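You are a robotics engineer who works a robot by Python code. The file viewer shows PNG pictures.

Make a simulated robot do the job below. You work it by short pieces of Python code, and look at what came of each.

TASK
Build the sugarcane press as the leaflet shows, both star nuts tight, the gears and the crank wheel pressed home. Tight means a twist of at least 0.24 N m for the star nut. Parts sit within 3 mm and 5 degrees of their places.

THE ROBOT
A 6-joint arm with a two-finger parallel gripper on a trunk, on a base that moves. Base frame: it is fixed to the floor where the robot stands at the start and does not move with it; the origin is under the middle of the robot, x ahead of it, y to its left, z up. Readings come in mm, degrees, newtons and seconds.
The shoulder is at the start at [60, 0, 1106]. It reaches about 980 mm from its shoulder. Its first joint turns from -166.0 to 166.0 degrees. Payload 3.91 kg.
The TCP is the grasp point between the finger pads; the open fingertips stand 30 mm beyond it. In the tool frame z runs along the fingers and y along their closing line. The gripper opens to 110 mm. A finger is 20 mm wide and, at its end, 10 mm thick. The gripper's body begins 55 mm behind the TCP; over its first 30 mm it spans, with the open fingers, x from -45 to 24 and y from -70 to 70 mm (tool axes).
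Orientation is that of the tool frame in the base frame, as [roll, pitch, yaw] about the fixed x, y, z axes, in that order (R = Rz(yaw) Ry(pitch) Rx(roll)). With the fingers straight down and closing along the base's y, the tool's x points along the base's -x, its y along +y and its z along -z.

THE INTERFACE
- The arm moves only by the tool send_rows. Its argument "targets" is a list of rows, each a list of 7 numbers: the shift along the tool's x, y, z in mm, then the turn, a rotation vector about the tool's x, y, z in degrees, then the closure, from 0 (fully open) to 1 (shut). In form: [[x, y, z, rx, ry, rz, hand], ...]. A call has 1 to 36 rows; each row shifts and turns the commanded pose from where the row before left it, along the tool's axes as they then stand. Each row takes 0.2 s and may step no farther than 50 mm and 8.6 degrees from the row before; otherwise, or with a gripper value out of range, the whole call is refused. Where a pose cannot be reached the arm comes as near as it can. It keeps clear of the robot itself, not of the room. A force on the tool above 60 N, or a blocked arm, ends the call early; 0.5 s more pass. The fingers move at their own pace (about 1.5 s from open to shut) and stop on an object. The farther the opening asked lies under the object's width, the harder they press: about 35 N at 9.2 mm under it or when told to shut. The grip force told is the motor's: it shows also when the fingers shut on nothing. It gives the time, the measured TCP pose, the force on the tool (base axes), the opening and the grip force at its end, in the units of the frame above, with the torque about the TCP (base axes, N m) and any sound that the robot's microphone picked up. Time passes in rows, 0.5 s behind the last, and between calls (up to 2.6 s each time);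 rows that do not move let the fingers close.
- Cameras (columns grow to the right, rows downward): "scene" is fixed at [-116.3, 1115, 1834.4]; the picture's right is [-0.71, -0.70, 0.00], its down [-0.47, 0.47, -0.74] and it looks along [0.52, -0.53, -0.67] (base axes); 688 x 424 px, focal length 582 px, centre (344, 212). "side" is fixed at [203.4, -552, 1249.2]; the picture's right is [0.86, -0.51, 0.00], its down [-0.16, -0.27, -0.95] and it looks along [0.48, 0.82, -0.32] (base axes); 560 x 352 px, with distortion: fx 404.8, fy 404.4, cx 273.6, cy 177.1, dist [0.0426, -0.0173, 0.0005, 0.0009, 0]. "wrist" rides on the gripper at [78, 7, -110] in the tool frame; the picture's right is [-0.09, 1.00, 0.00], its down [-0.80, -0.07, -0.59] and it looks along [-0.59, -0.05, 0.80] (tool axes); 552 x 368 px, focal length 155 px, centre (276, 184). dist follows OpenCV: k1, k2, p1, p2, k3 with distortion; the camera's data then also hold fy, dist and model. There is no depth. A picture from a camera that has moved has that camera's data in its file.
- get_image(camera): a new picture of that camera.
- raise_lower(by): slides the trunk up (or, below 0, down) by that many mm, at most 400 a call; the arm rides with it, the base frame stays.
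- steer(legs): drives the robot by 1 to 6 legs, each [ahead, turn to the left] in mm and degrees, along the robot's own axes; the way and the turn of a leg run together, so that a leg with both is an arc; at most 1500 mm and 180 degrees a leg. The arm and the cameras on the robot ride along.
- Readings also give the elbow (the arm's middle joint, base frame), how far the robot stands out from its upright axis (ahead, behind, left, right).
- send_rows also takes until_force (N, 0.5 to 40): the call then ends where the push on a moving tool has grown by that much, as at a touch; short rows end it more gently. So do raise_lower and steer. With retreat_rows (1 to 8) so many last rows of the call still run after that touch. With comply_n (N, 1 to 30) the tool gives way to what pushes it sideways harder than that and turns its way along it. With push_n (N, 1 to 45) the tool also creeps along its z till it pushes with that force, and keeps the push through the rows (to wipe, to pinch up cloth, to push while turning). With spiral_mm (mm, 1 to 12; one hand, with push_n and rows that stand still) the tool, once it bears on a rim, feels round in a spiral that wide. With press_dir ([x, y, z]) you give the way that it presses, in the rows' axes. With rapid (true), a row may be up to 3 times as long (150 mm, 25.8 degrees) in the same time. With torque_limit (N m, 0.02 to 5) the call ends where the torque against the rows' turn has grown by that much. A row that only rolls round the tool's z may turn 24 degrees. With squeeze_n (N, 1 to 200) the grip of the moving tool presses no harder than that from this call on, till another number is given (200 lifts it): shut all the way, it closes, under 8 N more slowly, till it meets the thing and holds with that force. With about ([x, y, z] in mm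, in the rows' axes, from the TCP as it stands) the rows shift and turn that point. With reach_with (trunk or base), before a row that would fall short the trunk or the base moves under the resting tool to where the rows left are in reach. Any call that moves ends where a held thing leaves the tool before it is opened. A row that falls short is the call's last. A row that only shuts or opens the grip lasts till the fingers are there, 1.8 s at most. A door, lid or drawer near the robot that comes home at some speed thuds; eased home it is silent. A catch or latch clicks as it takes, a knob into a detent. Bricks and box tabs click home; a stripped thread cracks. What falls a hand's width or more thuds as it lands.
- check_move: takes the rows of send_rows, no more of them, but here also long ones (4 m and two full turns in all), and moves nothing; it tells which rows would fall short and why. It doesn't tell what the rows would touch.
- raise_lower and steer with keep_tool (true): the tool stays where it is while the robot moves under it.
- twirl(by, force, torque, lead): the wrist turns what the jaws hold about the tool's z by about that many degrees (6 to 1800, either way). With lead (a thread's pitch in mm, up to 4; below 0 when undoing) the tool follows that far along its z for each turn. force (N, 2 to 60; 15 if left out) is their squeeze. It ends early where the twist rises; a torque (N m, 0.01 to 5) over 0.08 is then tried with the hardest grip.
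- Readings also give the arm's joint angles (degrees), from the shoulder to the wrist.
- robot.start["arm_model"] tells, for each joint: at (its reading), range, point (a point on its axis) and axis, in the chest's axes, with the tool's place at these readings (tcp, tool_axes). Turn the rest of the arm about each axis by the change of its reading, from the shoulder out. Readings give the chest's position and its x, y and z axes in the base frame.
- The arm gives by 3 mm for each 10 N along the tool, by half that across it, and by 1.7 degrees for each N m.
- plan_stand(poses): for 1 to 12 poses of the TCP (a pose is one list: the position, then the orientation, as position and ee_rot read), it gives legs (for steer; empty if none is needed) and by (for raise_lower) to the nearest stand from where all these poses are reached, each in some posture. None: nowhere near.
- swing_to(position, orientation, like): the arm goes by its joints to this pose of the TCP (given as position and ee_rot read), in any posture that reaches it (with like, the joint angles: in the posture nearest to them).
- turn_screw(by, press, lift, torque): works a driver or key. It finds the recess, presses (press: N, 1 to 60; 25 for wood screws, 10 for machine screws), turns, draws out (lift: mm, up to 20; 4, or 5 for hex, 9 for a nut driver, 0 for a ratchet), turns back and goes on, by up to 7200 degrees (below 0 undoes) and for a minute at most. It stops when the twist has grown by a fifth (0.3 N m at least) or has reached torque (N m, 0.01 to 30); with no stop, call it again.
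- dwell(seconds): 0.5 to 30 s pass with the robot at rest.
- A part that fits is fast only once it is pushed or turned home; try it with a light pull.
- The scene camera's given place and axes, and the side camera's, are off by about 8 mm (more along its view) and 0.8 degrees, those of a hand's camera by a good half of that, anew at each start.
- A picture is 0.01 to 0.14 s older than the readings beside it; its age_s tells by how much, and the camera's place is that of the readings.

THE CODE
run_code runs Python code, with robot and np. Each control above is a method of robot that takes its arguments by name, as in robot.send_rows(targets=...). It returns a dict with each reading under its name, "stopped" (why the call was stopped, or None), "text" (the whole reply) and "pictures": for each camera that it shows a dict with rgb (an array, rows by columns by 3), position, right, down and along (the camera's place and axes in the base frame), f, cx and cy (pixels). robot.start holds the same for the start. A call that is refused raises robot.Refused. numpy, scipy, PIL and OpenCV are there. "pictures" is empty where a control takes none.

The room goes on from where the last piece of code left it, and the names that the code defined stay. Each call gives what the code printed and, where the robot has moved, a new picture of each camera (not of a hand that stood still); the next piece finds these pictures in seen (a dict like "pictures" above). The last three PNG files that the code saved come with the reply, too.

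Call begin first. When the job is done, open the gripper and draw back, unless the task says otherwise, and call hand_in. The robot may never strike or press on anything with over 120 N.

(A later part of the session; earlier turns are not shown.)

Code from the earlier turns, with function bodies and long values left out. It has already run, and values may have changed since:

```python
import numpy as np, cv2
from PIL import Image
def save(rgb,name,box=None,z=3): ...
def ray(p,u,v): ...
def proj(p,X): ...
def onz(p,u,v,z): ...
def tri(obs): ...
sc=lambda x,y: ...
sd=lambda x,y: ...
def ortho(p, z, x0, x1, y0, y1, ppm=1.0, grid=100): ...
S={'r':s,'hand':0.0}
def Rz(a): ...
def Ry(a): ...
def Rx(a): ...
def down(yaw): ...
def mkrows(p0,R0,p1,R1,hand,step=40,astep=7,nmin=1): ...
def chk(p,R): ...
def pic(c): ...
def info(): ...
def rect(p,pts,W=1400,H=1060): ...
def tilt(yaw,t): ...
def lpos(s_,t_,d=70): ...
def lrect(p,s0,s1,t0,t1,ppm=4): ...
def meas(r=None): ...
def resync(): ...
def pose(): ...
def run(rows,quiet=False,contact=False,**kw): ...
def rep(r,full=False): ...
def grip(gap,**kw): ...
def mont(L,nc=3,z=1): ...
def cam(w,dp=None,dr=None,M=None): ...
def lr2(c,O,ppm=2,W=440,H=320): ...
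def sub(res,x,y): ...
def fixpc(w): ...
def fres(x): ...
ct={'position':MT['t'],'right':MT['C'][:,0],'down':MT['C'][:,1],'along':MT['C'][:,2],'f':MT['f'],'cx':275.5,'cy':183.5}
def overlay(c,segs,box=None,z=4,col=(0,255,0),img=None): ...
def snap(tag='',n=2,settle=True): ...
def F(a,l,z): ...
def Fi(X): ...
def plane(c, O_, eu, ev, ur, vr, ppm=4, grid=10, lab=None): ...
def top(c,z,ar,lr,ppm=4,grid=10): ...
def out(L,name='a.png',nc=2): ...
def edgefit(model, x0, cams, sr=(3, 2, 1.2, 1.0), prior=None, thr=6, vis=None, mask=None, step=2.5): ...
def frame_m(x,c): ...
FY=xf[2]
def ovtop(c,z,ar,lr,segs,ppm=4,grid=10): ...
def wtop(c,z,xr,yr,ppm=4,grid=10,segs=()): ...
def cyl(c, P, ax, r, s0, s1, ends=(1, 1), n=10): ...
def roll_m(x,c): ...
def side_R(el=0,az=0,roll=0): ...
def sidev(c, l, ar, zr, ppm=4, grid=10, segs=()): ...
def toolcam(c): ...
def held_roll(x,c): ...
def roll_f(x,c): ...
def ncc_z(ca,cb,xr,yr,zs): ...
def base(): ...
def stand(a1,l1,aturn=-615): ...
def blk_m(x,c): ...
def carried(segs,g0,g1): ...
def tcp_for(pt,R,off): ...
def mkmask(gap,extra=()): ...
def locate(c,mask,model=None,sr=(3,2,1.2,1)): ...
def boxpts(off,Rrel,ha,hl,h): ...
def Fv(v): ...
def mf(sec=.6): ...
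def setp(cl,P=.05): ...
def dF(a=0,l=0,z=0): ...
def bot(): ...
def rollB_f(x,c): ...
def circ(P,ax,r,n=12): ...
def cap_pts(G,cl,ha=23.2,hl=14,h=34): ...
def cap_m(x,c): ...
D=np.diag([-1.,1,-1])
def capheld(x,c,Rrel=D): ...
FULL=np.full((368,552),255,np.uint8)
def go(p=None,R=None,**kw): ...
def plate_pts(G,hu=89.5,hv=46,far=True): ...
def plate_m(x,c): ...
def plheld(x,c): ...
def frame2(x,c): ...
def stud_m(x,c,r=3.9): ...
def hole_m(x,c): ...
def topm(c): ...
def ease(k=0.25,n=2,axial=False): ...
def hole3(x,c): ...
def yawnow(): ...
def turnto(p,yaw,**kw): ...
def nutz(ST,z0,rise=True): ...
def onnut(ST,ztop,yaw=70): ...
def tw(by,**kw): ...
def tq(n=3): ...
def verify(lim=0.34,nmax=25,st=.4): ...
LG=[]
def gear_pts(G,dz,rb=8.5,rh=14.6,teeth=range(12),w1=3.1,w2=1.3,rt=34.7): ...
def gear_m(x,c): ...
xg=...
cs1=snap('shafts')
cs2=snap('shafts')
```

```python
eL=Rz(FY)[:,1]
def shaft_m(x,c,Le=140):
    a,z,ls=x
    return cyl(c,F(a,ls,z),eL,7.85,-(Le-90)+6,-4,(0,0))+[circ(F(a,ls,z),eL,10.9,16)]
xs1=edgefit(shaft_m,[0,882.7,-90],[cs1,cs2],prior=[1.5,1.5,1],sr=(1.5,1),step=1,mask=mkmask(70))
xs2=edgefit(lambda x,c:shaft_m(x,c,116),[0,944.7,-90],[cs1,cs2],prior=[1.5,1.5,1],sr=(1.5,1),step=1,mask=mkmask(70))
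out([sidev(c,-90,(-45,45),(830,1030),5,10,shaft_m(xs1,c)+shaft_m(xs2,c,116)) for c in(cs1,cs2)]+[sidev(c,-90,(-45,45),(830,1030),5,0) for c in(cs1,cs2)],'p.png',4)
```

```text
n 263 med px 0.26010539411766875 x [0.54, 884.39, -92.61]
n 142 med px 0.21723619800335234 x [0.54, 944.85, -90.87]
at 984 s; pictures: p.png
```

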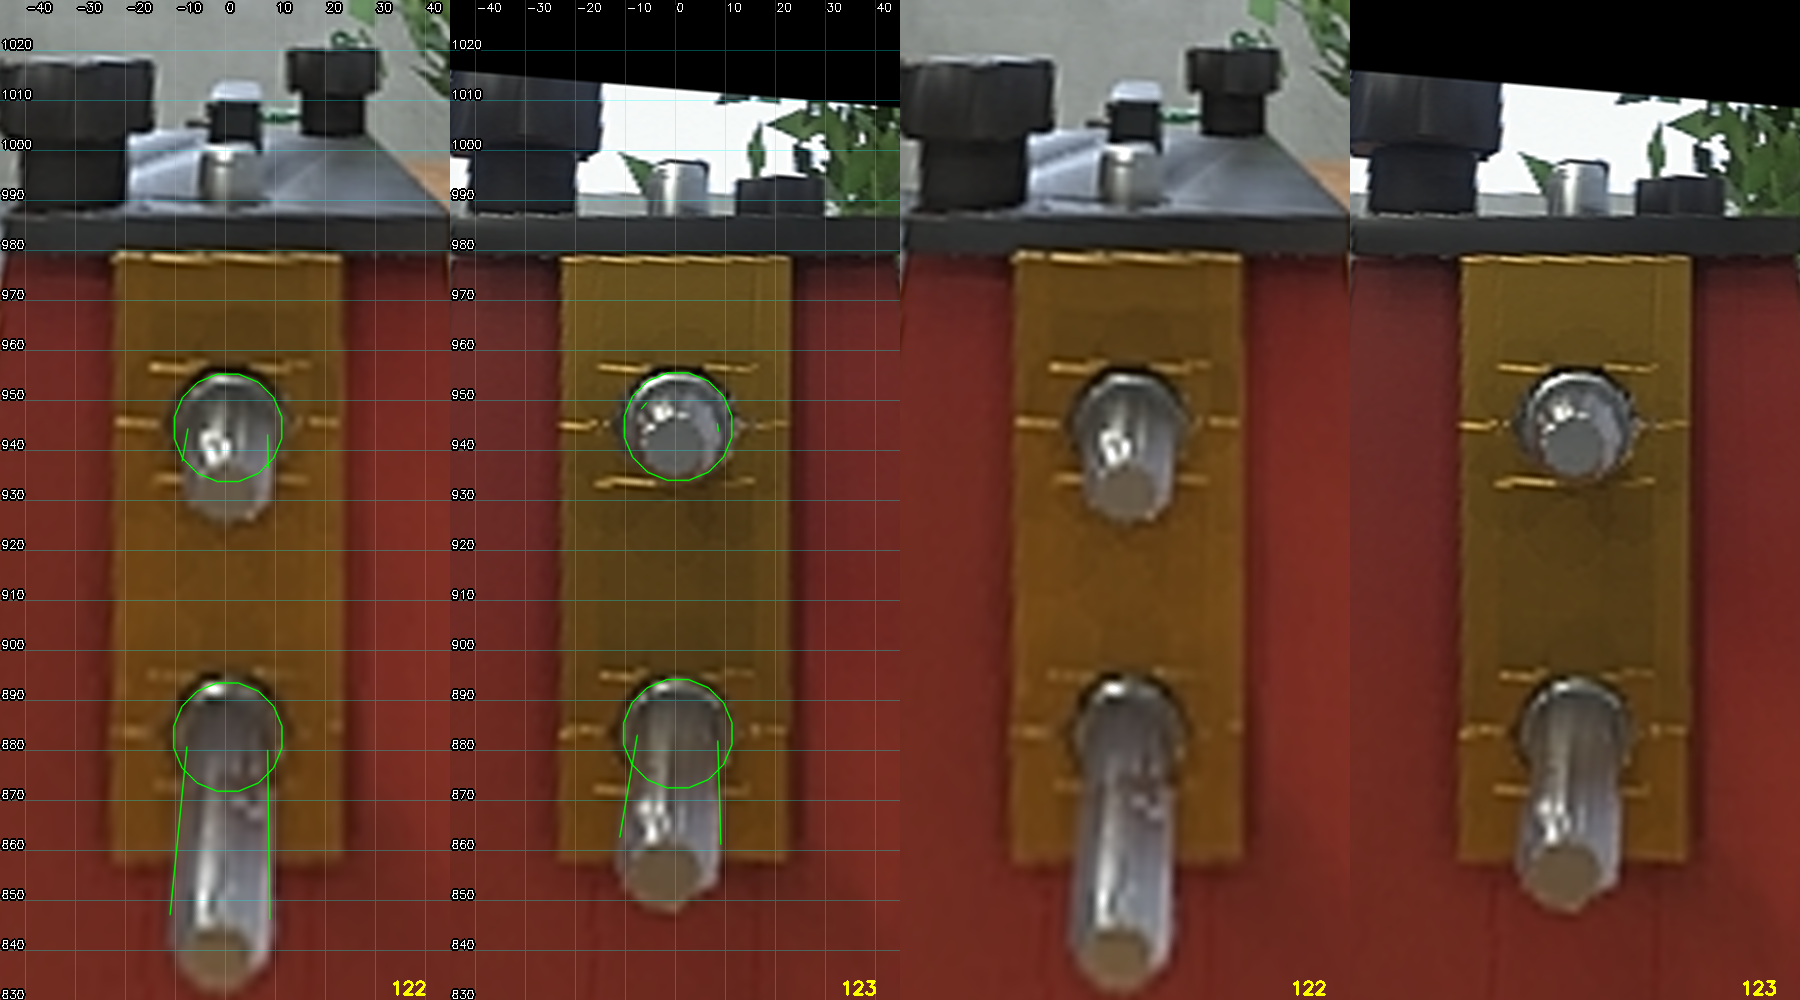

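```python
def from_side():
    p=Fi(S['p'])
    go(F(0,-215,max(p[2],945)),side_R(0),step=15,quiet=True)
    go(F(0,-220,1020),side_R(45),quiet=True)
    go(F(-60,-220,1100),down(FY-20),quiet=True)
def to_side(z,l=-215):
    go(F(-60,-220,1110),down(FY-20),step=30,quiet=True)
    go(F(0,-225,1020),side_R(45),step=25,astep=5,quiet=True)
    go(F(0,l,max(z,945)),side_R(0),step=20,astep=5,quiet=True)
    go(F(0,l,z),side_R(0),step=15,quiet=True)
go(F(0,-215,883),side_R(0),step=15,quiet=True)
from_side()
go(F(-150,262,1090),down(FY),hand=1-46/110,quiet=True)
Rg=down(FY-0.2);g=F(xg[0],xg[1],823.5)
go(g+[0,0,25],Rg,step=30,quiet=True)
c=snap('preG1')
xg2=edgefit(gear_m,xg,[c],prior=[2,2,.3,1,.01,.01,.01,.01,.01],sr=(1.5,1),step=1.5,mask=mkmask(46),thr=8)
setp(c);g=F(xg2[0],xg2[1],823.5)
r=go(g+[0,0,3],Rg,step=4,until_force=4,quiet=True)
r=go(d=[0,0,-9],step=.7,until_force=3);print(Fi(S['p']))
Image.fromarray(overlay(c,gear_m(xg2,c),(225,100,325,200),8)).save('q.png')
```

```text
n 176 med px 0.18418654201373724 x [-160.78, 262.28, 806.6, 15.04, 14.41, 8.6, 15.01, 3.12, 1.51]
t 1001.6 pos [482.1, 670.7, 822.4] rot [-180.0, 0.0, -169.3] F [-0.1, -0.1, 1.8] T [-0.02, -0.01, 0.02] gap 45.7 gf 0.1 | stop: stopped in row 10: the force on the tool changed by as much as was asked; the commanded pose now lies on the row's line, as far along as the tool got
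[-159.9110009   262.06900965  822.4       ]
at 1002 s; pictures: scene, wrist, side, q.png
```

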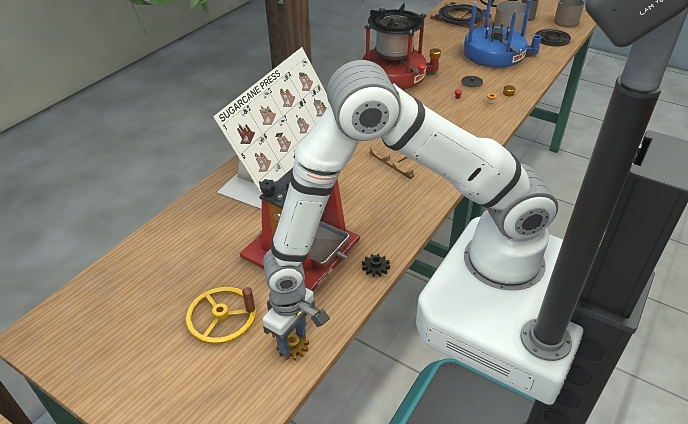

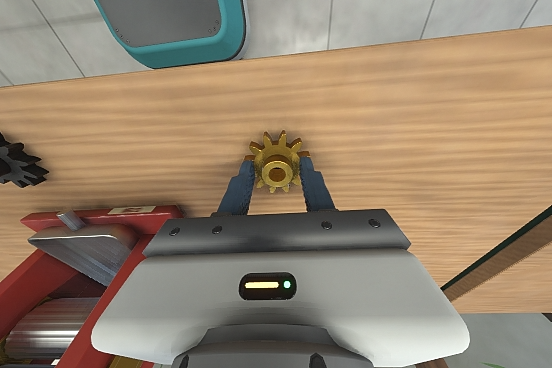

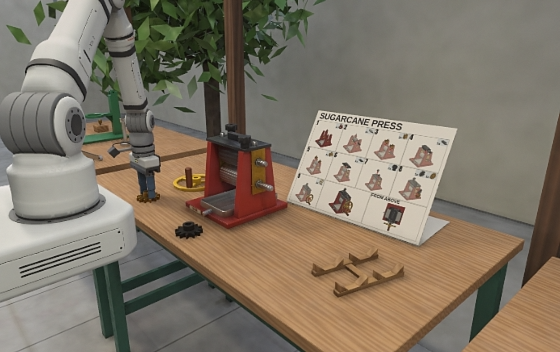

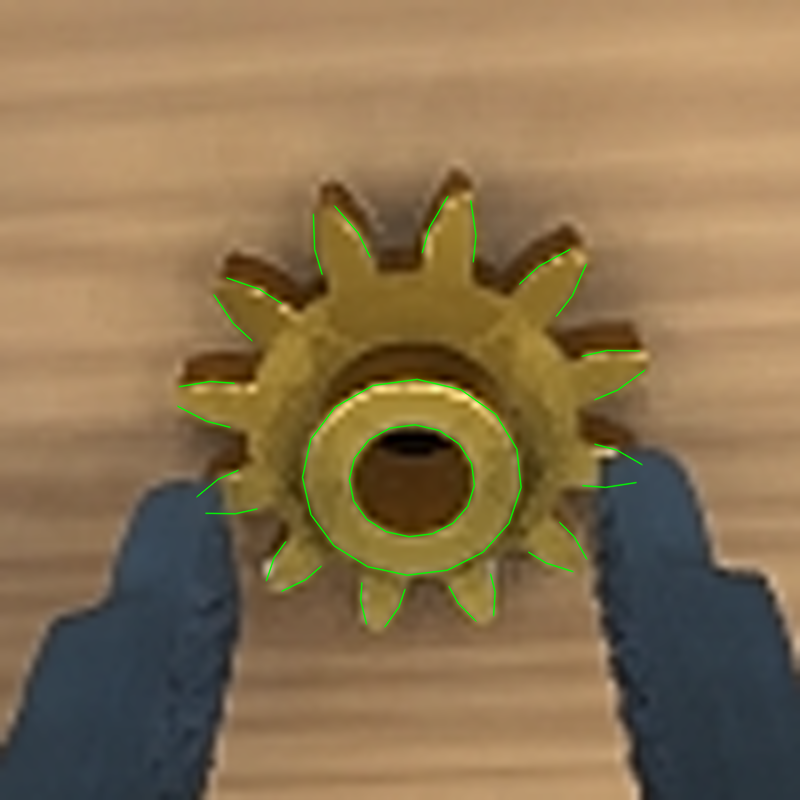

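```python
go(d=[0,0,.9],quiet=True,contact=True)
grip(0)
c1=snap('G1 gripped')
go(d=[0,0,25],step=6);print(mf())
c2=snap('G1 held')
def gearheld(x,c):
    Rr=D@Rz(x[3])@Ry(x[4])
    Rr=Ry(x[4])@D@Rz(x[3])
    return gear_pts(lambda u,v,w_:np.array(x[:3])+Rr@np.array([u,v,w_]),13.4,8.6,15,teeth=(4,5,6,7),w1=3.12,w2=1.5)
def fitheld(c,x0): 
    return edgefit(gearheld,x0,[toolcam(c)],prior=[1.5,.7,.15,3,1],sr=(1.5,1,1),step=1,mask=FULL,thr=8)
xh=fitheld(c2,[0,0,17.4,15,0])
go(F(-150,262,1100),Rg,step=30,quiet=True)
to_side(883,-205)
c3=snap('G1 side');print(mf(),S['r']['wrist_torque'])
xh2=fitheld(c3,xh)
out([overlay(toolcam(c2),gearheld(xh,ct),(225,110,325,210),8),overlay(toolcam(c3),gearheld(xh2,ct),(225,110,325,210),8)],'q.png')
```

```text
t 1003.2 pos [482.2, 671.0, 822.1] rot [-180.0, -0.1, -169.3] F [-0.5, 0.2, 0.5] T [-0.01, -0.03, 0.01] gap 28.7 gf 35.3 | stop: None
   > mean force: [0.14, -0.19, 0.24]
t 1005.1 pos [481.5, 670.7, 847.1] rot [-180.0, 0.0, -169.3] F [0.2, -0.2, -2.1] T [0.01, 0.0, 0.01] gap 28.7 gf 35.2 | stop: None
[ 0.38321752 -0.33814839 -2.25      ]
n 171 med px 0.20339558380641662 x [0.07, -0.11, 15.65, 14.98, 0.2]
  (off by [-3.8 -2.   0.5] )
[-0.05745971  0.0720998  -2.26      ] [-0.06, 0.01, 0.0]
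n 147 med px 0.20511363046698555 x [-1.19, -0.11, 17.16, 14.72, -0.11]
at 1021 s; pictures: scene, wrist, side, q.png
```

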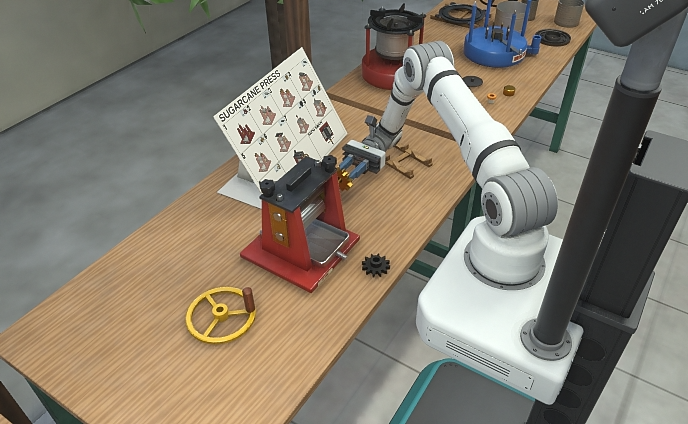

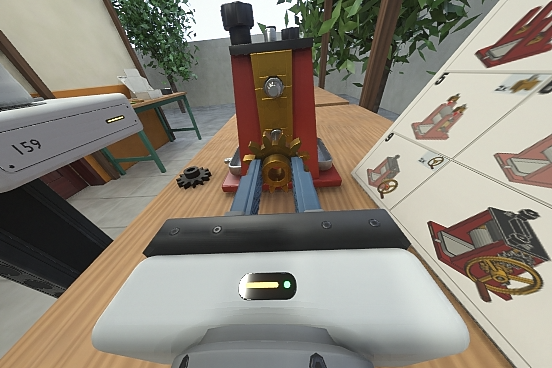

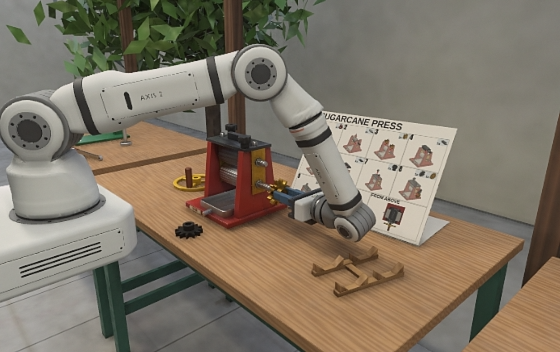

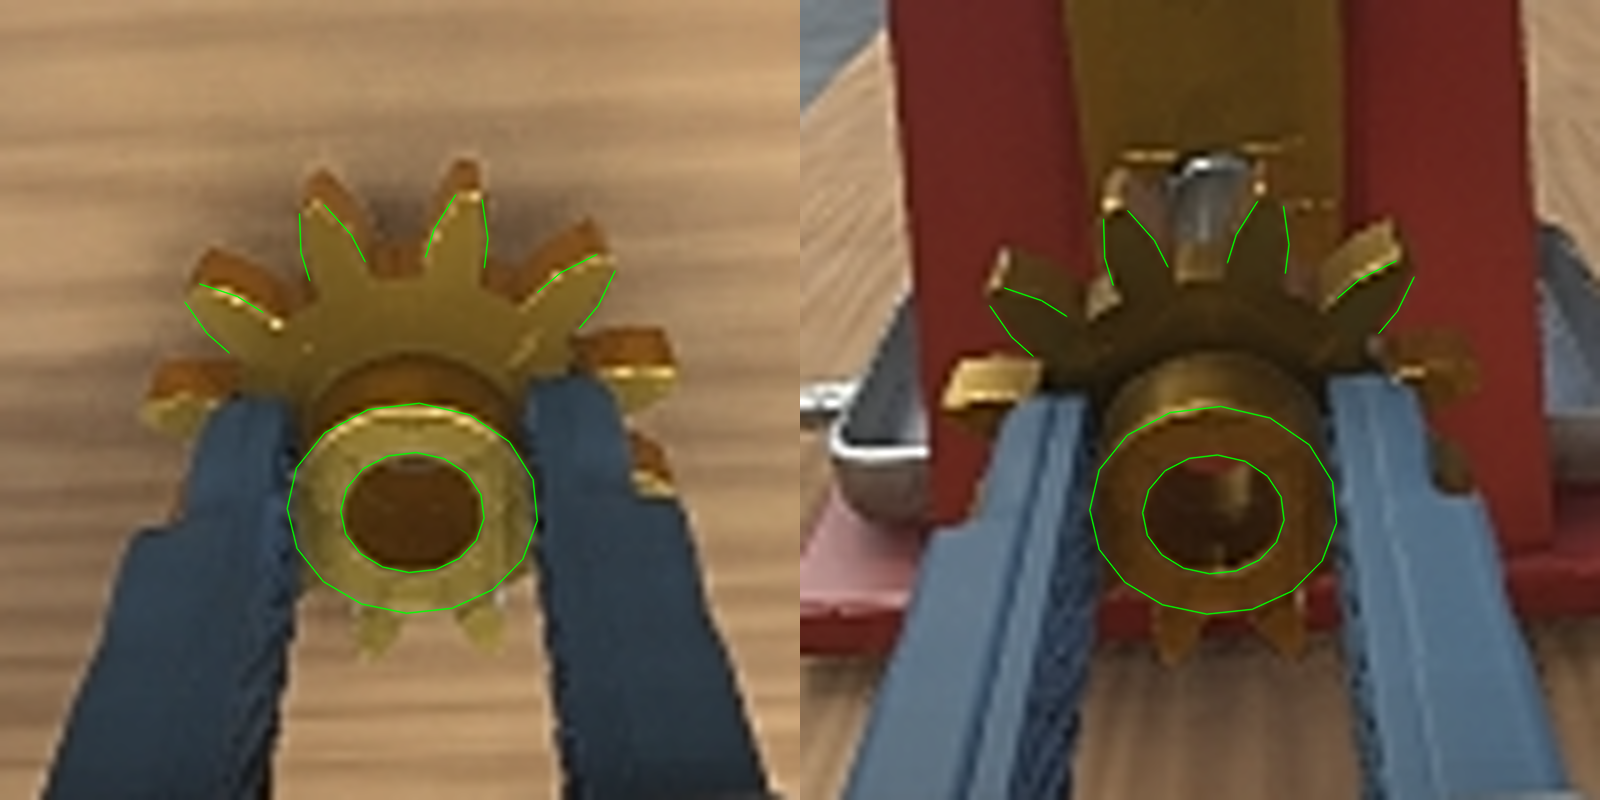

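```python
off=np.array([-.8,0,42.5]);Rs=side_R(0)
setp(c3,.15)
go(tcp_for(F(.5,-146,883),Rs,off),Rs,step=4,quiet=True)
c=snap('G1 pre');print('by reading',Fi(c['tcp']+c['R']@off),Fv(c['R'][:,2]).round(4));setp(c,.1)
go(tcp_for(F(.5,-143,883),Rs,off),Rs,step=2,quiet=True)
r=go(d=dF(0,18,0),step=1,until_force=5);print(mf(),bot(),S['r']['wrist_torque'])
```

```text
by reading [ 4.81120911e-01 -1.46377199e+02  8.83261106e+02] [1.9e-03 1.0e+00 8.0e-04]
t 1027.7 pos [721.1, 280.8, 884.2] rot [-119.7, -89.8, 40.9] F [-0.2, -0.3, -2.5] T [-0.06, -0.01, 0.0] gap 28.7 gf 35.2 | stop: None
[-0.30987837  0.24264253 -1.89      ] [ 4.000e-01 -1.247e+02  8.830e+02] [-0.09, 0.0, 0.01]
at 1028 s; pictures: scene, wrist, side
```

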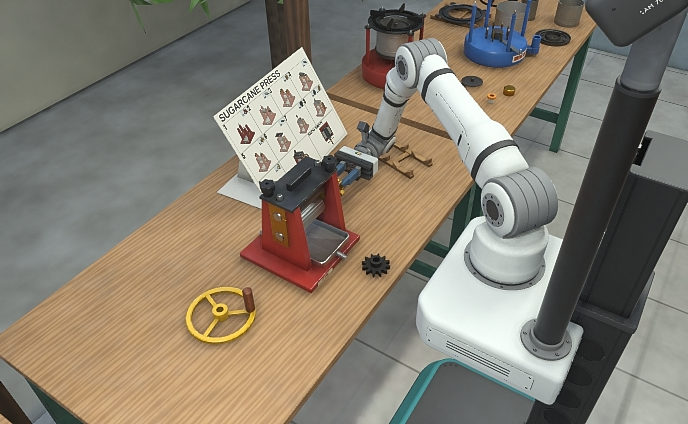

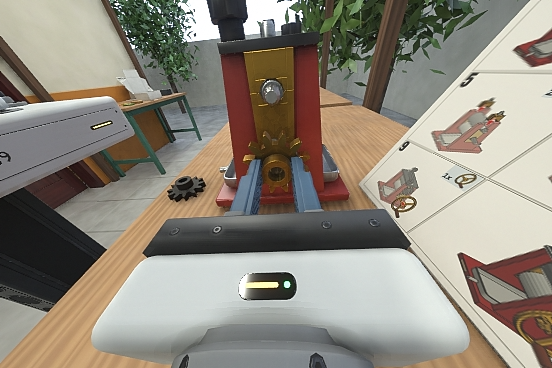

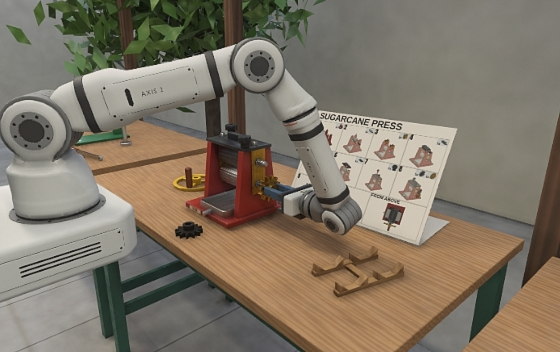

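```python
r=go(d=dF(0,42,0),step=1.2,until_force=6);print(mf(),bot(),S['r']['wrist_torque'])
```

```text
t 1035.5 pos [713.7, 314.0, 883.6] rot [-84.4, -89.9, 5.3] F [-1.7, -1.2, -6.4] T [-0.01, 0.04, -0.08] gap 28.7 gf 34.5 | stop: stopped in row 33: the force on the tool changed by as much as was asked; the commanded pose now lies on the row's line, as far along as the tool got
   > heard: snap
[-2.29622644 -0.77171507 -5.61      ] [ 4.000e-01 -8.930e+01  8.828e+02] [-0.05, 0.01, -0.07]
at 1036 s; pictures: scene, wrist, side
```

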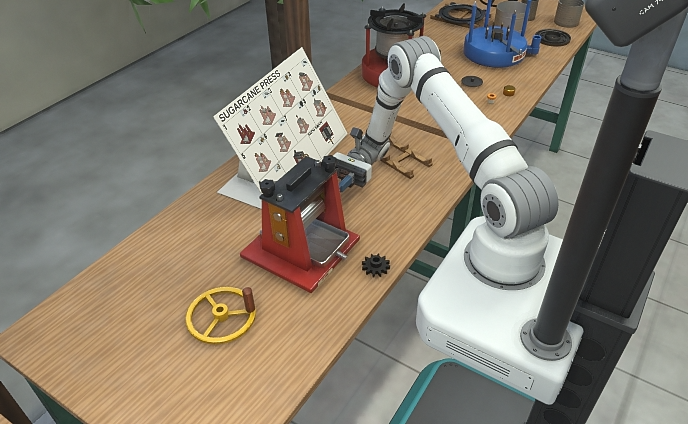

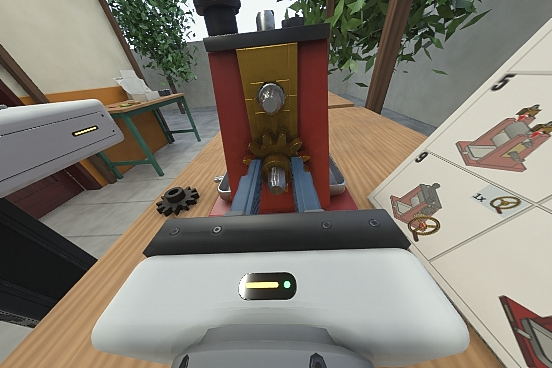

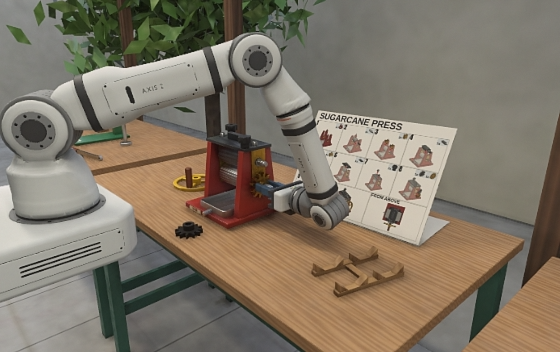

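```python
def ease(k=0.2,n=3,w=2.2):
    for i in range(n):
        f=mf()+[0,0,w];zt=Fv(S['R'][:,2]);fl=f-zt*(f@zt)
        if np.linalg.norm(fl)<0.9: break
        go(d=dF(*(fl*k)),quiet=True,contact=True)
    f=mf();print('eased',f.round(1),S['r']['wrist_torque'])
def mbot(): 
    p,R=meas();return Fi(p+R@off).round(1)
ease()
for i in range(5):
    go(d=dF(0,1,0),quiet=True,contact=True);f=mf();print('push',f.round(1),mbot(),S['r']['text'].count('heard'))
    if f[1]<-11: break
for i in range(9):
    go(d=dF(0,-1,0),quiet=True,contact=True);f=mf();print('pull',f.round(1),mbot())
    if f[1]>4.5: break
```

```text
eased [ 0.8 -2.1 -2.5] [-0.01, 0.0, -0.05]
push [-1.2 -3.6 -3.7] [ 5.000e-01 -8.930e+01  8.828e+02] 0
push [-0.3 -5.3 -3.8] [ 5.000e-01 -8.930e+01  8.828e+02] 0
push [-1.  -8.3 -3.9] [ 4.000e-01 -8.930e+01  8.828e+02] 0
push [  0.4 -10.   -4. ] [ 4.000e-01 -8.930e+01  8.828e+02] 0
push [ -0.4 -13.3  -4.4] [ 3.000e-01 -8.930e+01  8.828e+02] 0
pull [  0.3 -10.   -3.6] [ 3.000e-01 -8.930e+01  8.828e+02]
pull [-1.4 -8.4 -3.4] [ 4.000e-01 -8.930e+01  8.828e+02]
pull [-0.3 -5.4 -3.3] [ 3.000e-01 -8.930e+01  8.828e+02]
pull [ 0.  -4.7 -3.5] [ 3.000e-01 -8.930e+01  8.828e+02]
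pull [ 0.9 -2.  -3.2] [ 3.000e-01 -8.930e+01  8.828e+02]
pull [-1.3 -0.2 -3.3] [ 5.000e-01 -8.930e+01  8.828e+02]
pull [-0.7  3.2 -3.6] [ 5.000e-01 -8.930e+01  8.828e+02]
pull [-0.   4.  -3.8] [ 4.000e-01 -9.150e+01  8.832e+02]
pull [ 0.2  3.9 -3.7] [ 4.000e-01 -9.150e+01  8.832e+02]
at 1053 s; pictures: scene, wrist, side
```

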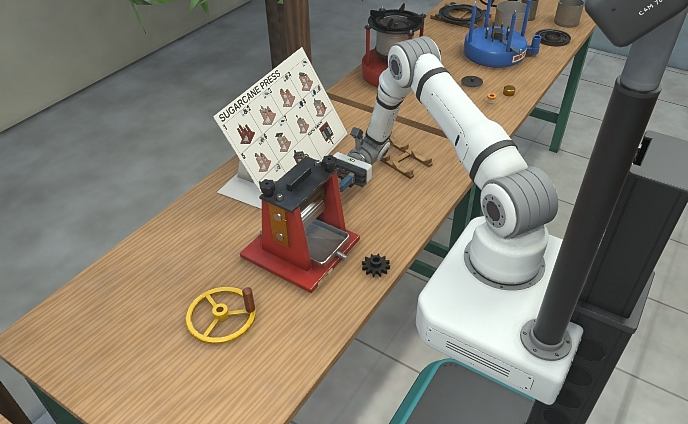

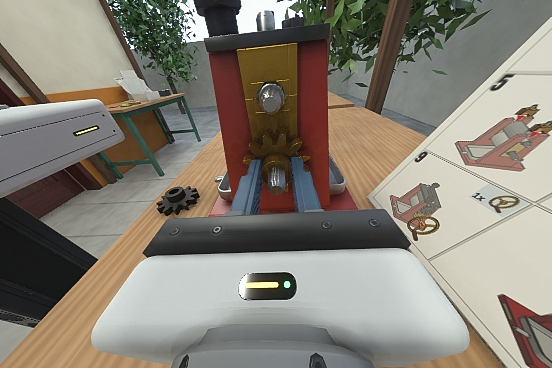

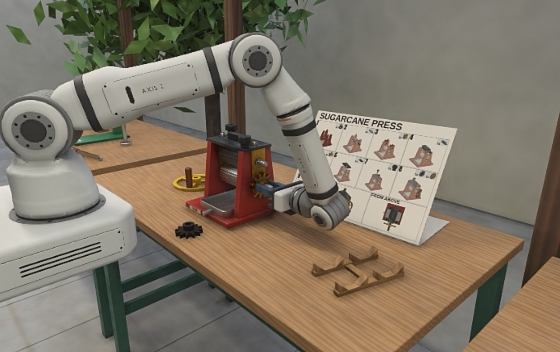

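```python
ca=snap('pull0')
for i in range(5):
    go(d=dF(0,-1,0),quiet=True,contact=True);f=mf();print('pull',f.round(1),mbot())
    if f[1]>7: break
cb=snap('pull1')
out([overlay(c,[],(245,130,310,205),11) for c in(ca,cb)],'q.png')
```

```text
pull [ 0.3  4.6 -3.6] [-6.000e-01 -9.180e+01  8.826e+02]
pull [ 0.9  6.2 -4. ] [-7.000e-01 -9.190e+01  8.827e+02]
pull [-0.8  8.1 -3.6] [-6.000e-01 -9.190e+01  8.827e+02]
at 1057 s; pictures: scene, wrist, side, q.png
```

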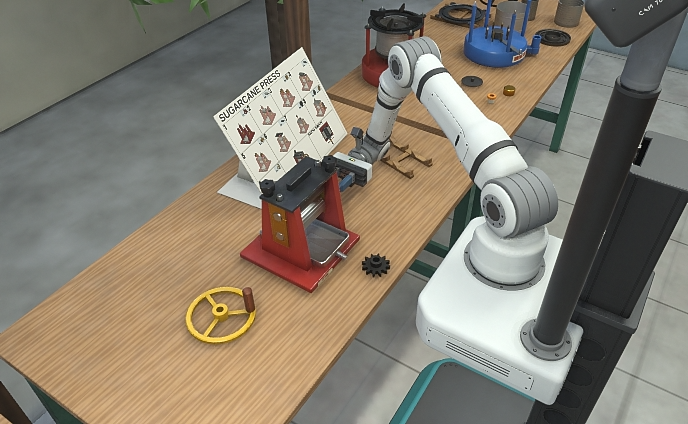

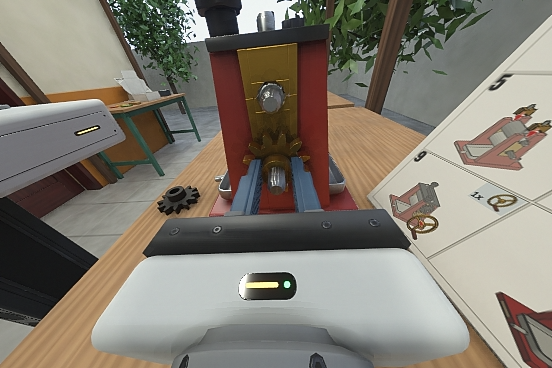

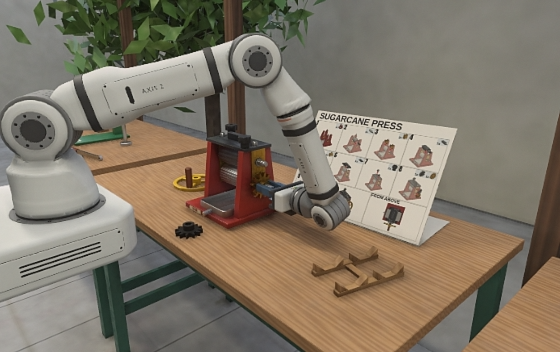

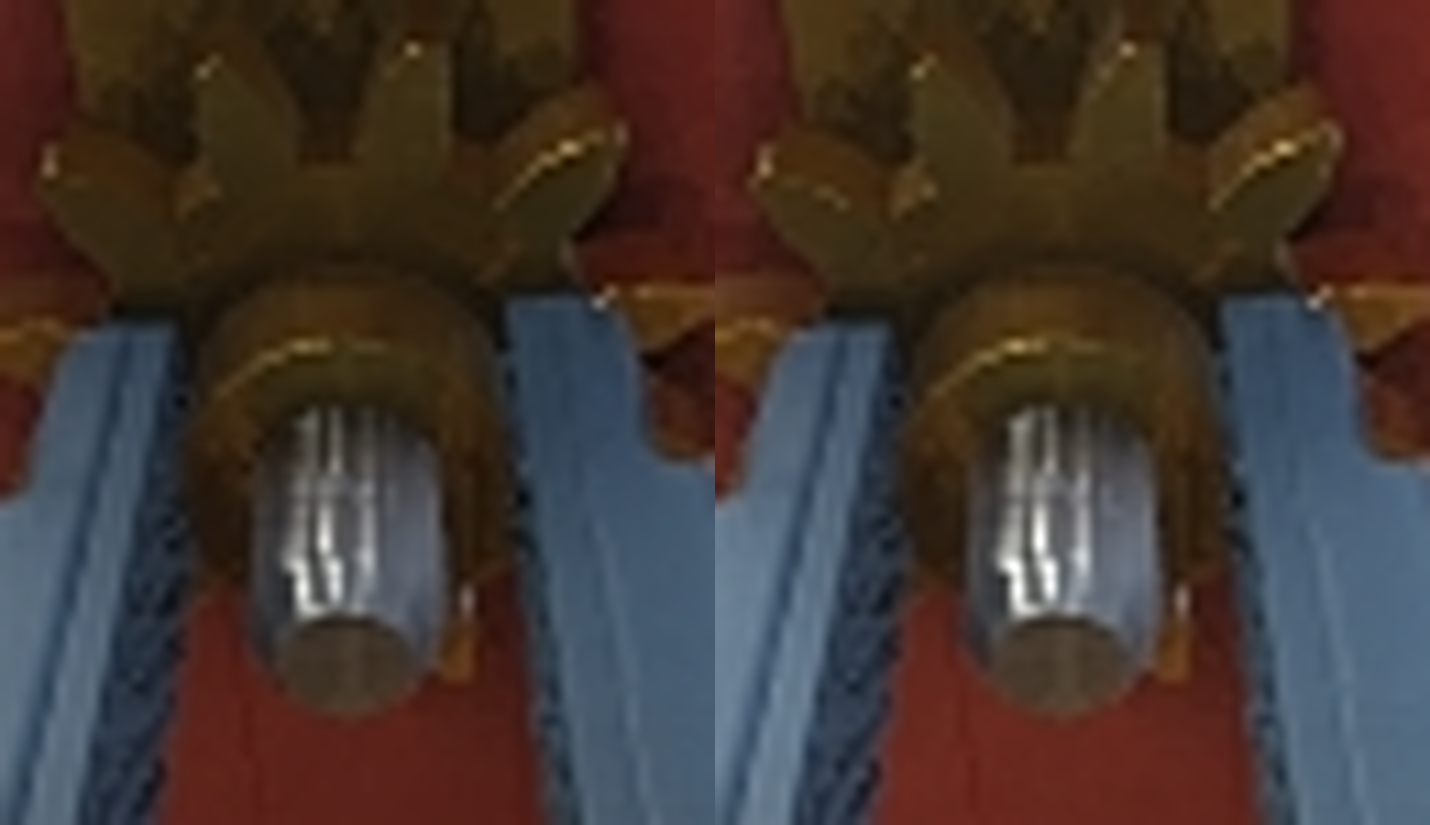

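```python
go(d=dF(0,3.5,0),step=1,quiet=True,contact=True);print(mf())
grip(46);resync()
go(d=dF(0,-45,0),step=6,until_force=5,quiet=True)
go(F(0,-215,883),side_R(0),step=15,quiet=True)
from_side()
go(F(-175,-40,1080),down(FY+30),hand=1-70/110,quiet=True)
chk(F(-188,-33,823),down(FY+90));chk(F(-188,-33,823),down(FY-90))
LG=[]
for a,l,z,yaw in [(-185,-20,885,90),(-170,-33,900,20),(-185,-45,885,-70)]:
    go(F(a,l,z),down(FY+yaw),step=25,quiet=True,until_force=8);LG.append(snap('G2'));print(Fi(LG[-1]['tcp']))
info()
out([top(c,792,(-235,-140),(-80,15),5.5,5) for c in LG],'p.png',3)
```

```text
[-1.29141872  0.11505517 -4.01      ]
t 1059.9 pos [713.5, 311.3, 883.1] rot [-50.9, -89.9, -28.1] F [0.7, 0.1, 0.6] T [-0.03, -0.02, 0.03] gap 45.8 gf 0.0 | stop: None
   > mean force: [-0.47, 0.17, -1.35]
every row is in reach
every row is in reach
[-183.14608434  -19.51732293  884.59614552]
[-170.57539571  -34.10433362  899.83144936]
[-184.5067517   -43.78862028  885.41459229]
{'joint angles': [-2.7, 25.1, 0.0, 146.4, -1.7, 8.5, 75.1], 'elbow': [424.9, 344.3, 1452.0], 'trunk travel left (down, up)': [-531.0, 79.0], 'robot x, y, heading': [167.7, 279.1, 11.6], 'chest position': [169.0, 281.9, 1105.7], 'stands out': [416.0, 260.0, 263.0, 263.0]}
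at 1087 s; pictures: scene, wrist, side, p.png
```

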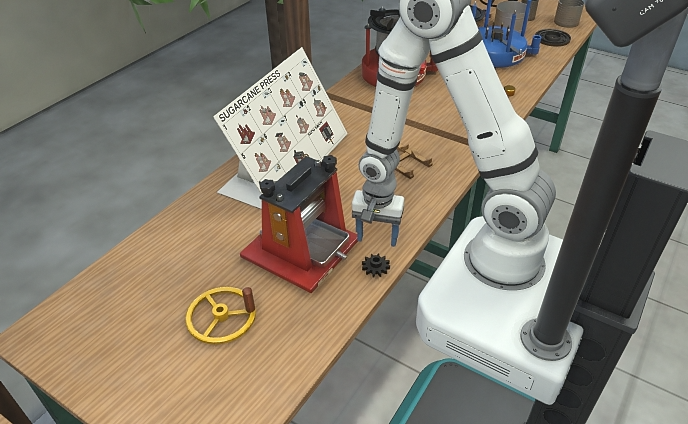

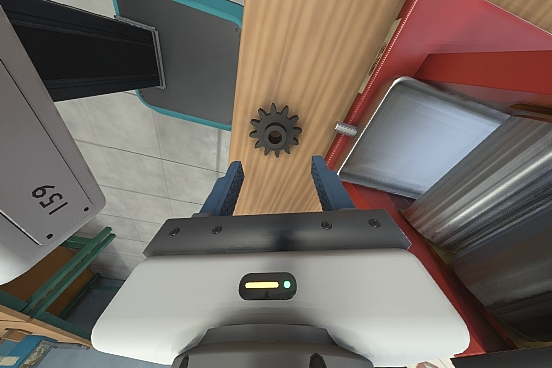

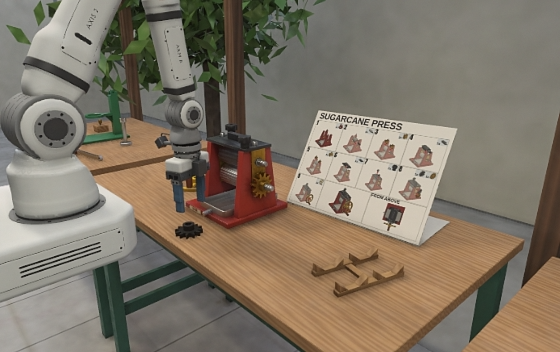

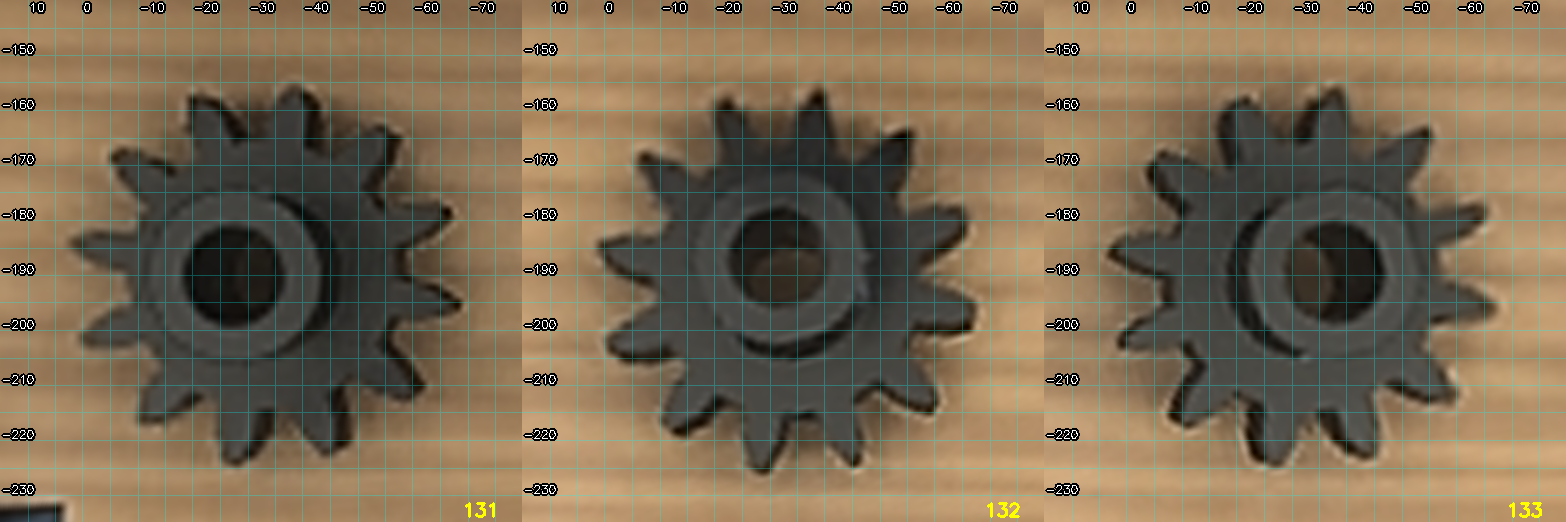

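```python
xg=edgefit(gear_m,[-190,-32,805,-8.4,13.4,8.6,15,3.12,1.5],LG,prior=[2,2,2,3,.01,.01,.01,.01,.01],sr=(1.5,1,1),step=1.5,mask=mkmask(70),thr=8)
Rg=down(FY+xg[3]-60);g=F(xg[0],xg[1],823.5)
go(g+[0,0,25],Rg,hand=1-46/110,step=20,quiet=True)
c=snap('preG2')
xg2=edgefit(gear_m,xg,[c],prior=[2,2,.1,1,.01,.01,.01,.01,.01],sr=(1.5,1),step=1.5,mask=mkmask(46),thr=8)
setp(c);g=F((xg[0]+xg2[0])/2,(xg[1]+xg2[1])/2,823.5)
r=go(g+[0,0,3],Rg,step=4,until_force=4,quiet=True)
r=go(d=[0,0,-9],step=.7,until_force=3);print(Fi(S['p']))
go(d=[0,0,.9],quiet=True,contact=True)
grip(0)
go(d=dF(5,0,25),step=6);print(mf())
c2=snap('G2 held')
xh=fitheld(c2,[0,0,17.2,0,0])
Image.fromarray(overlay(toolcam(c2),gearheld(xh,ct),(225,110,325,210),8)).save('q.png')
```

```text
n 556 med px 0.20174533565974506 x [-190.4, -32.76, 805.25, -9.69, 13.4, 8.6, 14.48, 3.12, 1.5]
n 156 med px 0.11573170987159313 x [-190.28, -32.59, 805.26, -9.61, 13.4, 8.6, 14.48, 3.13, 1.5]
t 1092.7 pos [507.9, 375.8, 822.1] rot [-179.9, 0.0, 121.4] F [-0.3, -0.2, 1.1] T [0.04, -0.01, 0.0] gap 45.7 gf 0.1 | stop: stopped in row 9: the force on the tool changed by as much as was asked; the commanded pose now lies on the row's line, as far along as the tool got
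[-190.06175561  -32.41797137  822.1       ]
t 1094.2 pos [509.1, 375.7, 824.3] rot [-179.9, 0.0, 121.4] F [0.6, -0.4, 1.4] T [0.04, -0.05, -0.03] gap 29.0 gf 34.6 | stop: None
   > mean force: [0.05, -0.3, -0.03]
t 1095.7 pos [512.1, 375.7, 848.2] rot [-179.9, -0.1, 121.4] F [-0.6, -1.0, -1.2] T [0.0, -0.01, 0.01] gap 29.0 gf 34.8 | stop: None
[-0.18096115  0.0652155  -1.67      ]
n 168 med px 0.1925960125513626 x [-0.79, -0.3, 17.11, -0.41, 0.02]
at 1097 s; pictures: scene, wrist, side, q.png
```

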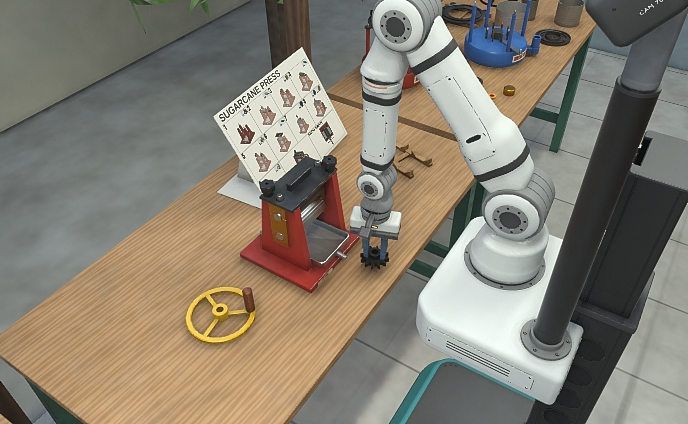

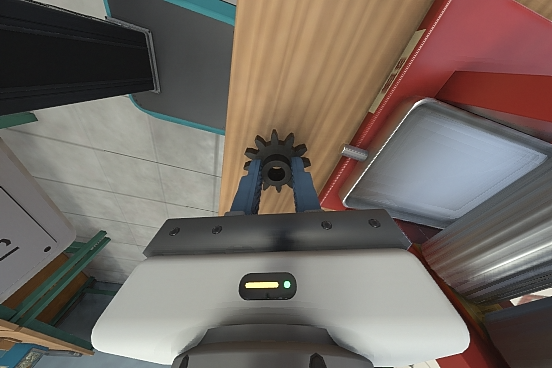

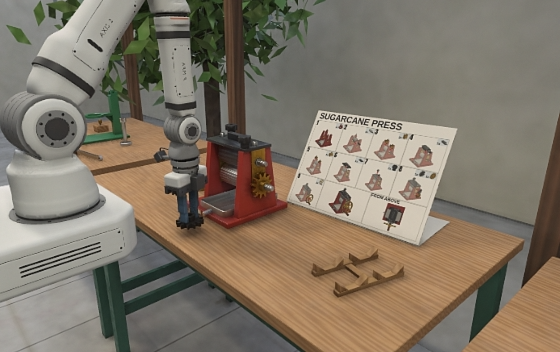

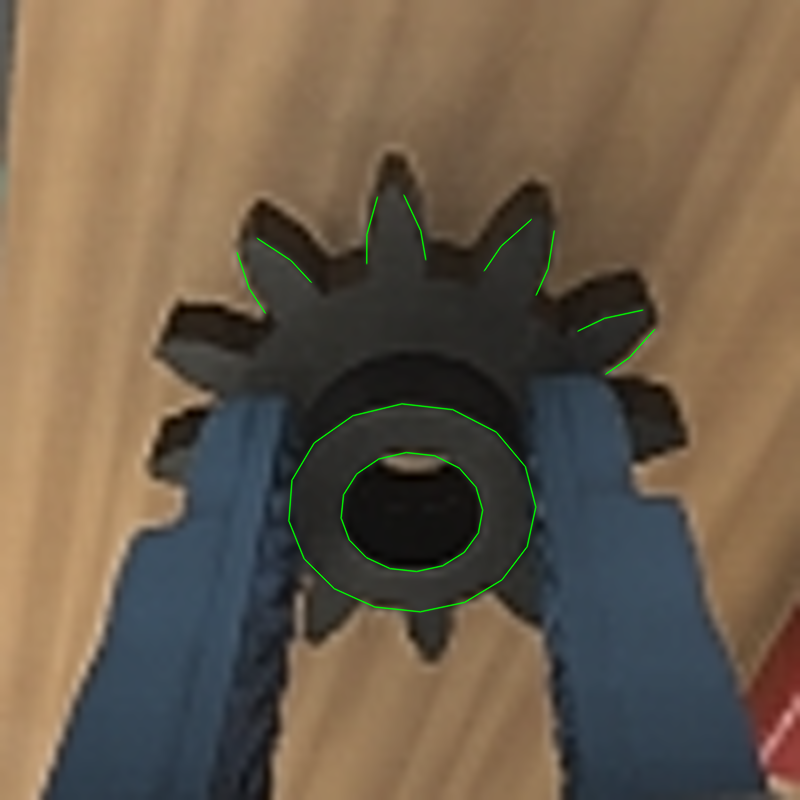

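```python
go(F(-172,-40,900),None,step=20,quiet=True)
go(F(-170,-45,1100),None,step=30,quiet=True)
to_side(945,-215)
go(F(-95,-205,915),side_R(0),step=20,quiet=True)
cg=snap('G1 phase')
def gear_in(x,c,teeth=range(12)):
    a,z,l,ph=x;M=np.c_[Rz(FY)[:,0],[0,0,1],-eL]
    return gear_pts(lambda u,v,w_:F(a,l,z)+M@Rz(ph)@np.array([u,v,w_]),13.4,8.6,15,teeth=teeth,w1=3.12,w2=1.5)[1:]
gbox=np.array([(x,y,z) for x in(-36,36) for y in(-36,36) for z in(28,43)])
mk=mkmask(29,[gbox])
xi=edgefit(gear_in,[.5,883,-117,15],[cg],prior=[1,1,1,5],sr=(2,1.5,1),step=1.2,mask=mk,thr=5)
out([sidev(cg,-103.5,(-50,50),(835,975),7,10,gear_in(xi,cg)),sidev(cg,-103.5,(-50,50),(835,975),7,0)],'p.png')
```

```text
n 158 med px 0.15727039501435286 x [-2.4, 885.4, -123.69, 14.68]
at 1111 s; pictures: scene, wrist, side, p.png
```

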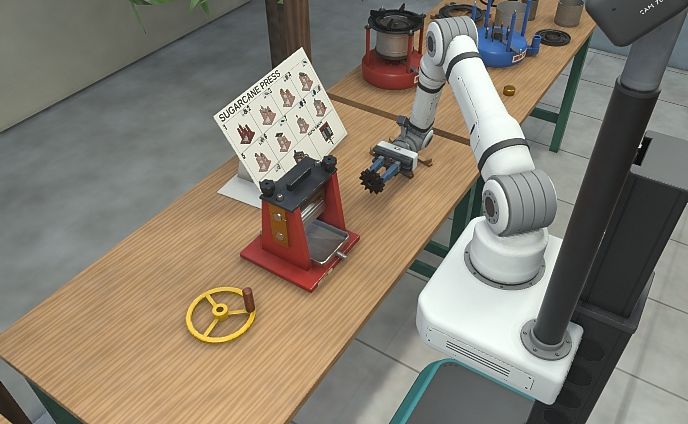

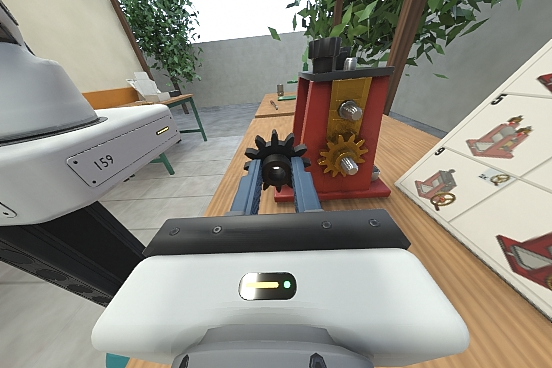

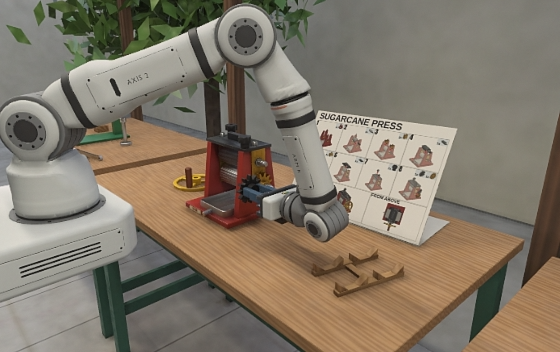

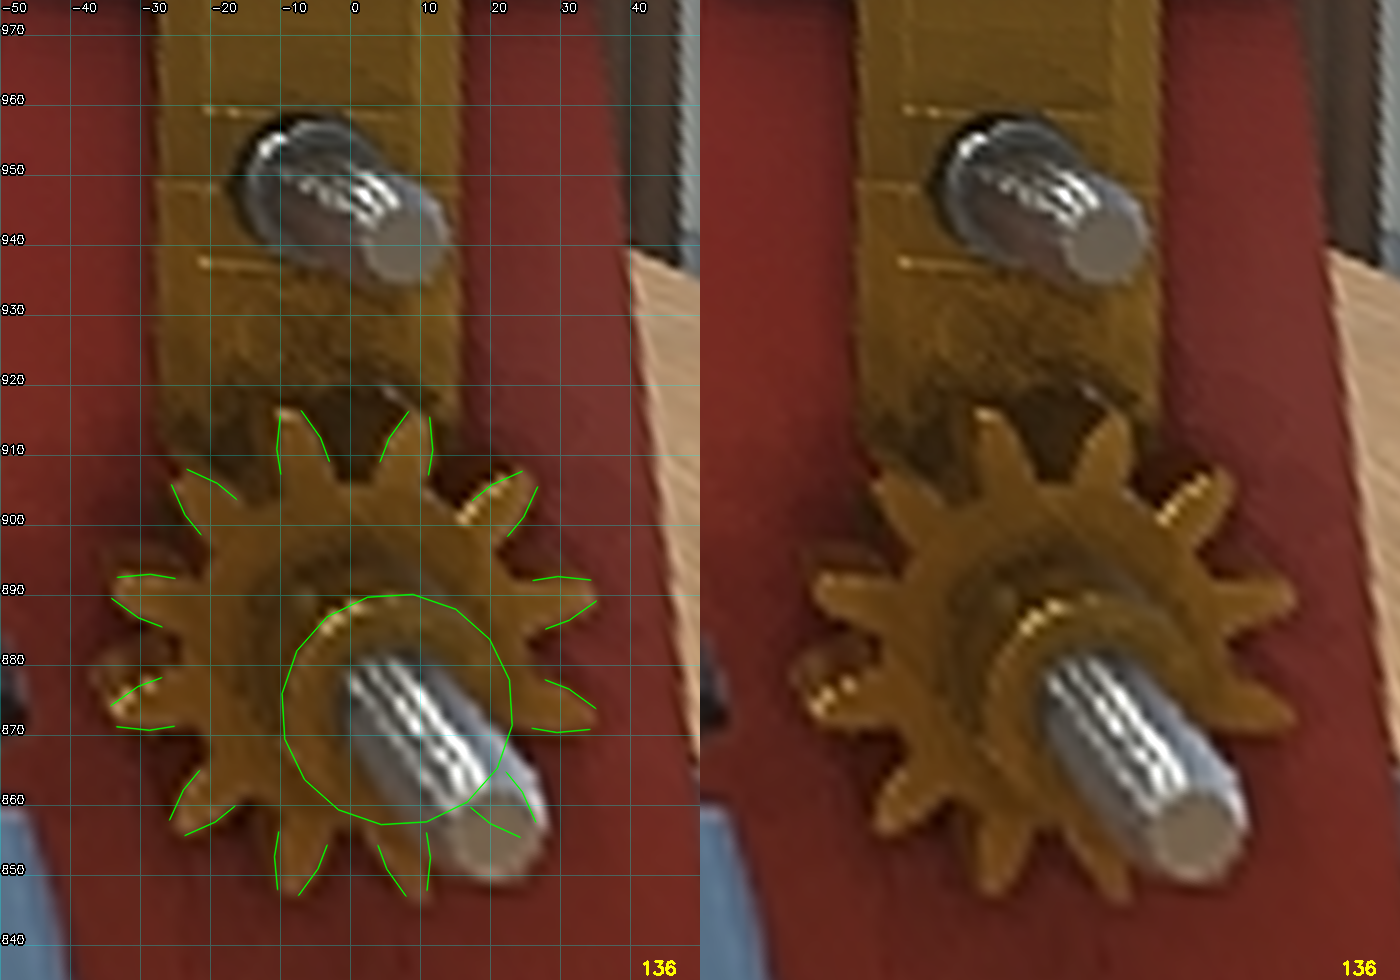

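```python
off=np.array([-.8,-.2,43]);Rs=side_R(0)
go(F(-40,-210,945),Rs,step=20,quiet=True)
go(tcp_for(F(.5,-150,944.7),Rs,off),Rs,step=15,quiet=True)
go(tcp_for(F(.5,-124,944.7),Rs,off),Rs,step=4,quiet=True,until_force=5)
c=snap('G2 pre');print('by reading',Fi(c['tcp']+c['R']@off),Fv(c['R'][:,2]).round(4));setp(c,.1)
xh2=fitheld(c,xh)
go(tcp_for(F(.5,-120,944.7),Rs,off),Rs,step=2,quiet=True)
r=go(d=dF(0,14,0),step=1,until_force=5);print(mf(),bot(),S['r']['wrist_torque'])
if not r['stopped']:
    r=go(d=dF(0,22,0),step=1,until_force=6);print(mf(),bot(),S['r']['wrist_torque'])
```

```text
by reading [ 7.32527477e-01 -1.24533072e+02  9.44312004e+02] [-2.9e-03  1.0e+00 -7.0e-04]
n 156 med px 0.1967457728734446 x [-0.8, -0.19, 17.14, -0.55, 1.49]
t 1119.7 pos [716.9, 296.3, 947.1] rot [-56.9, -89.8, -22.7] F [0.2, -0.3, -2.1] T [-0.08, -0.04, 0.01] gap 29.0 gf 35.6 | stop: None
[-0.11744337 -0.0284087  -2.38      ] [ 9.000e-01 -1.060e+02  9.453e+02] [-0.07, 0.01, -0.02]
t 1124.8 pos [713.5, 313.1, 946.9] rot [-54.3, -89.8, -24.9] F [-1.1, 2.6, -4.4] T [0.01, 0.03, 0.02] gap 29.0 gf 35.1 | stop: stopped in row 20: the force on the tool changed by as much as was asked; the commanded pose now lies on the row's line, as far along as the tool got
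   > heard: snap
[-1.6192903   2.33642867 -1.95      ] [-1.000e-01 -8.970e+01  9.462e+02] [0.0, 0.01, 0.27]
at 1125 s; pictures: scene, wrist, side
```

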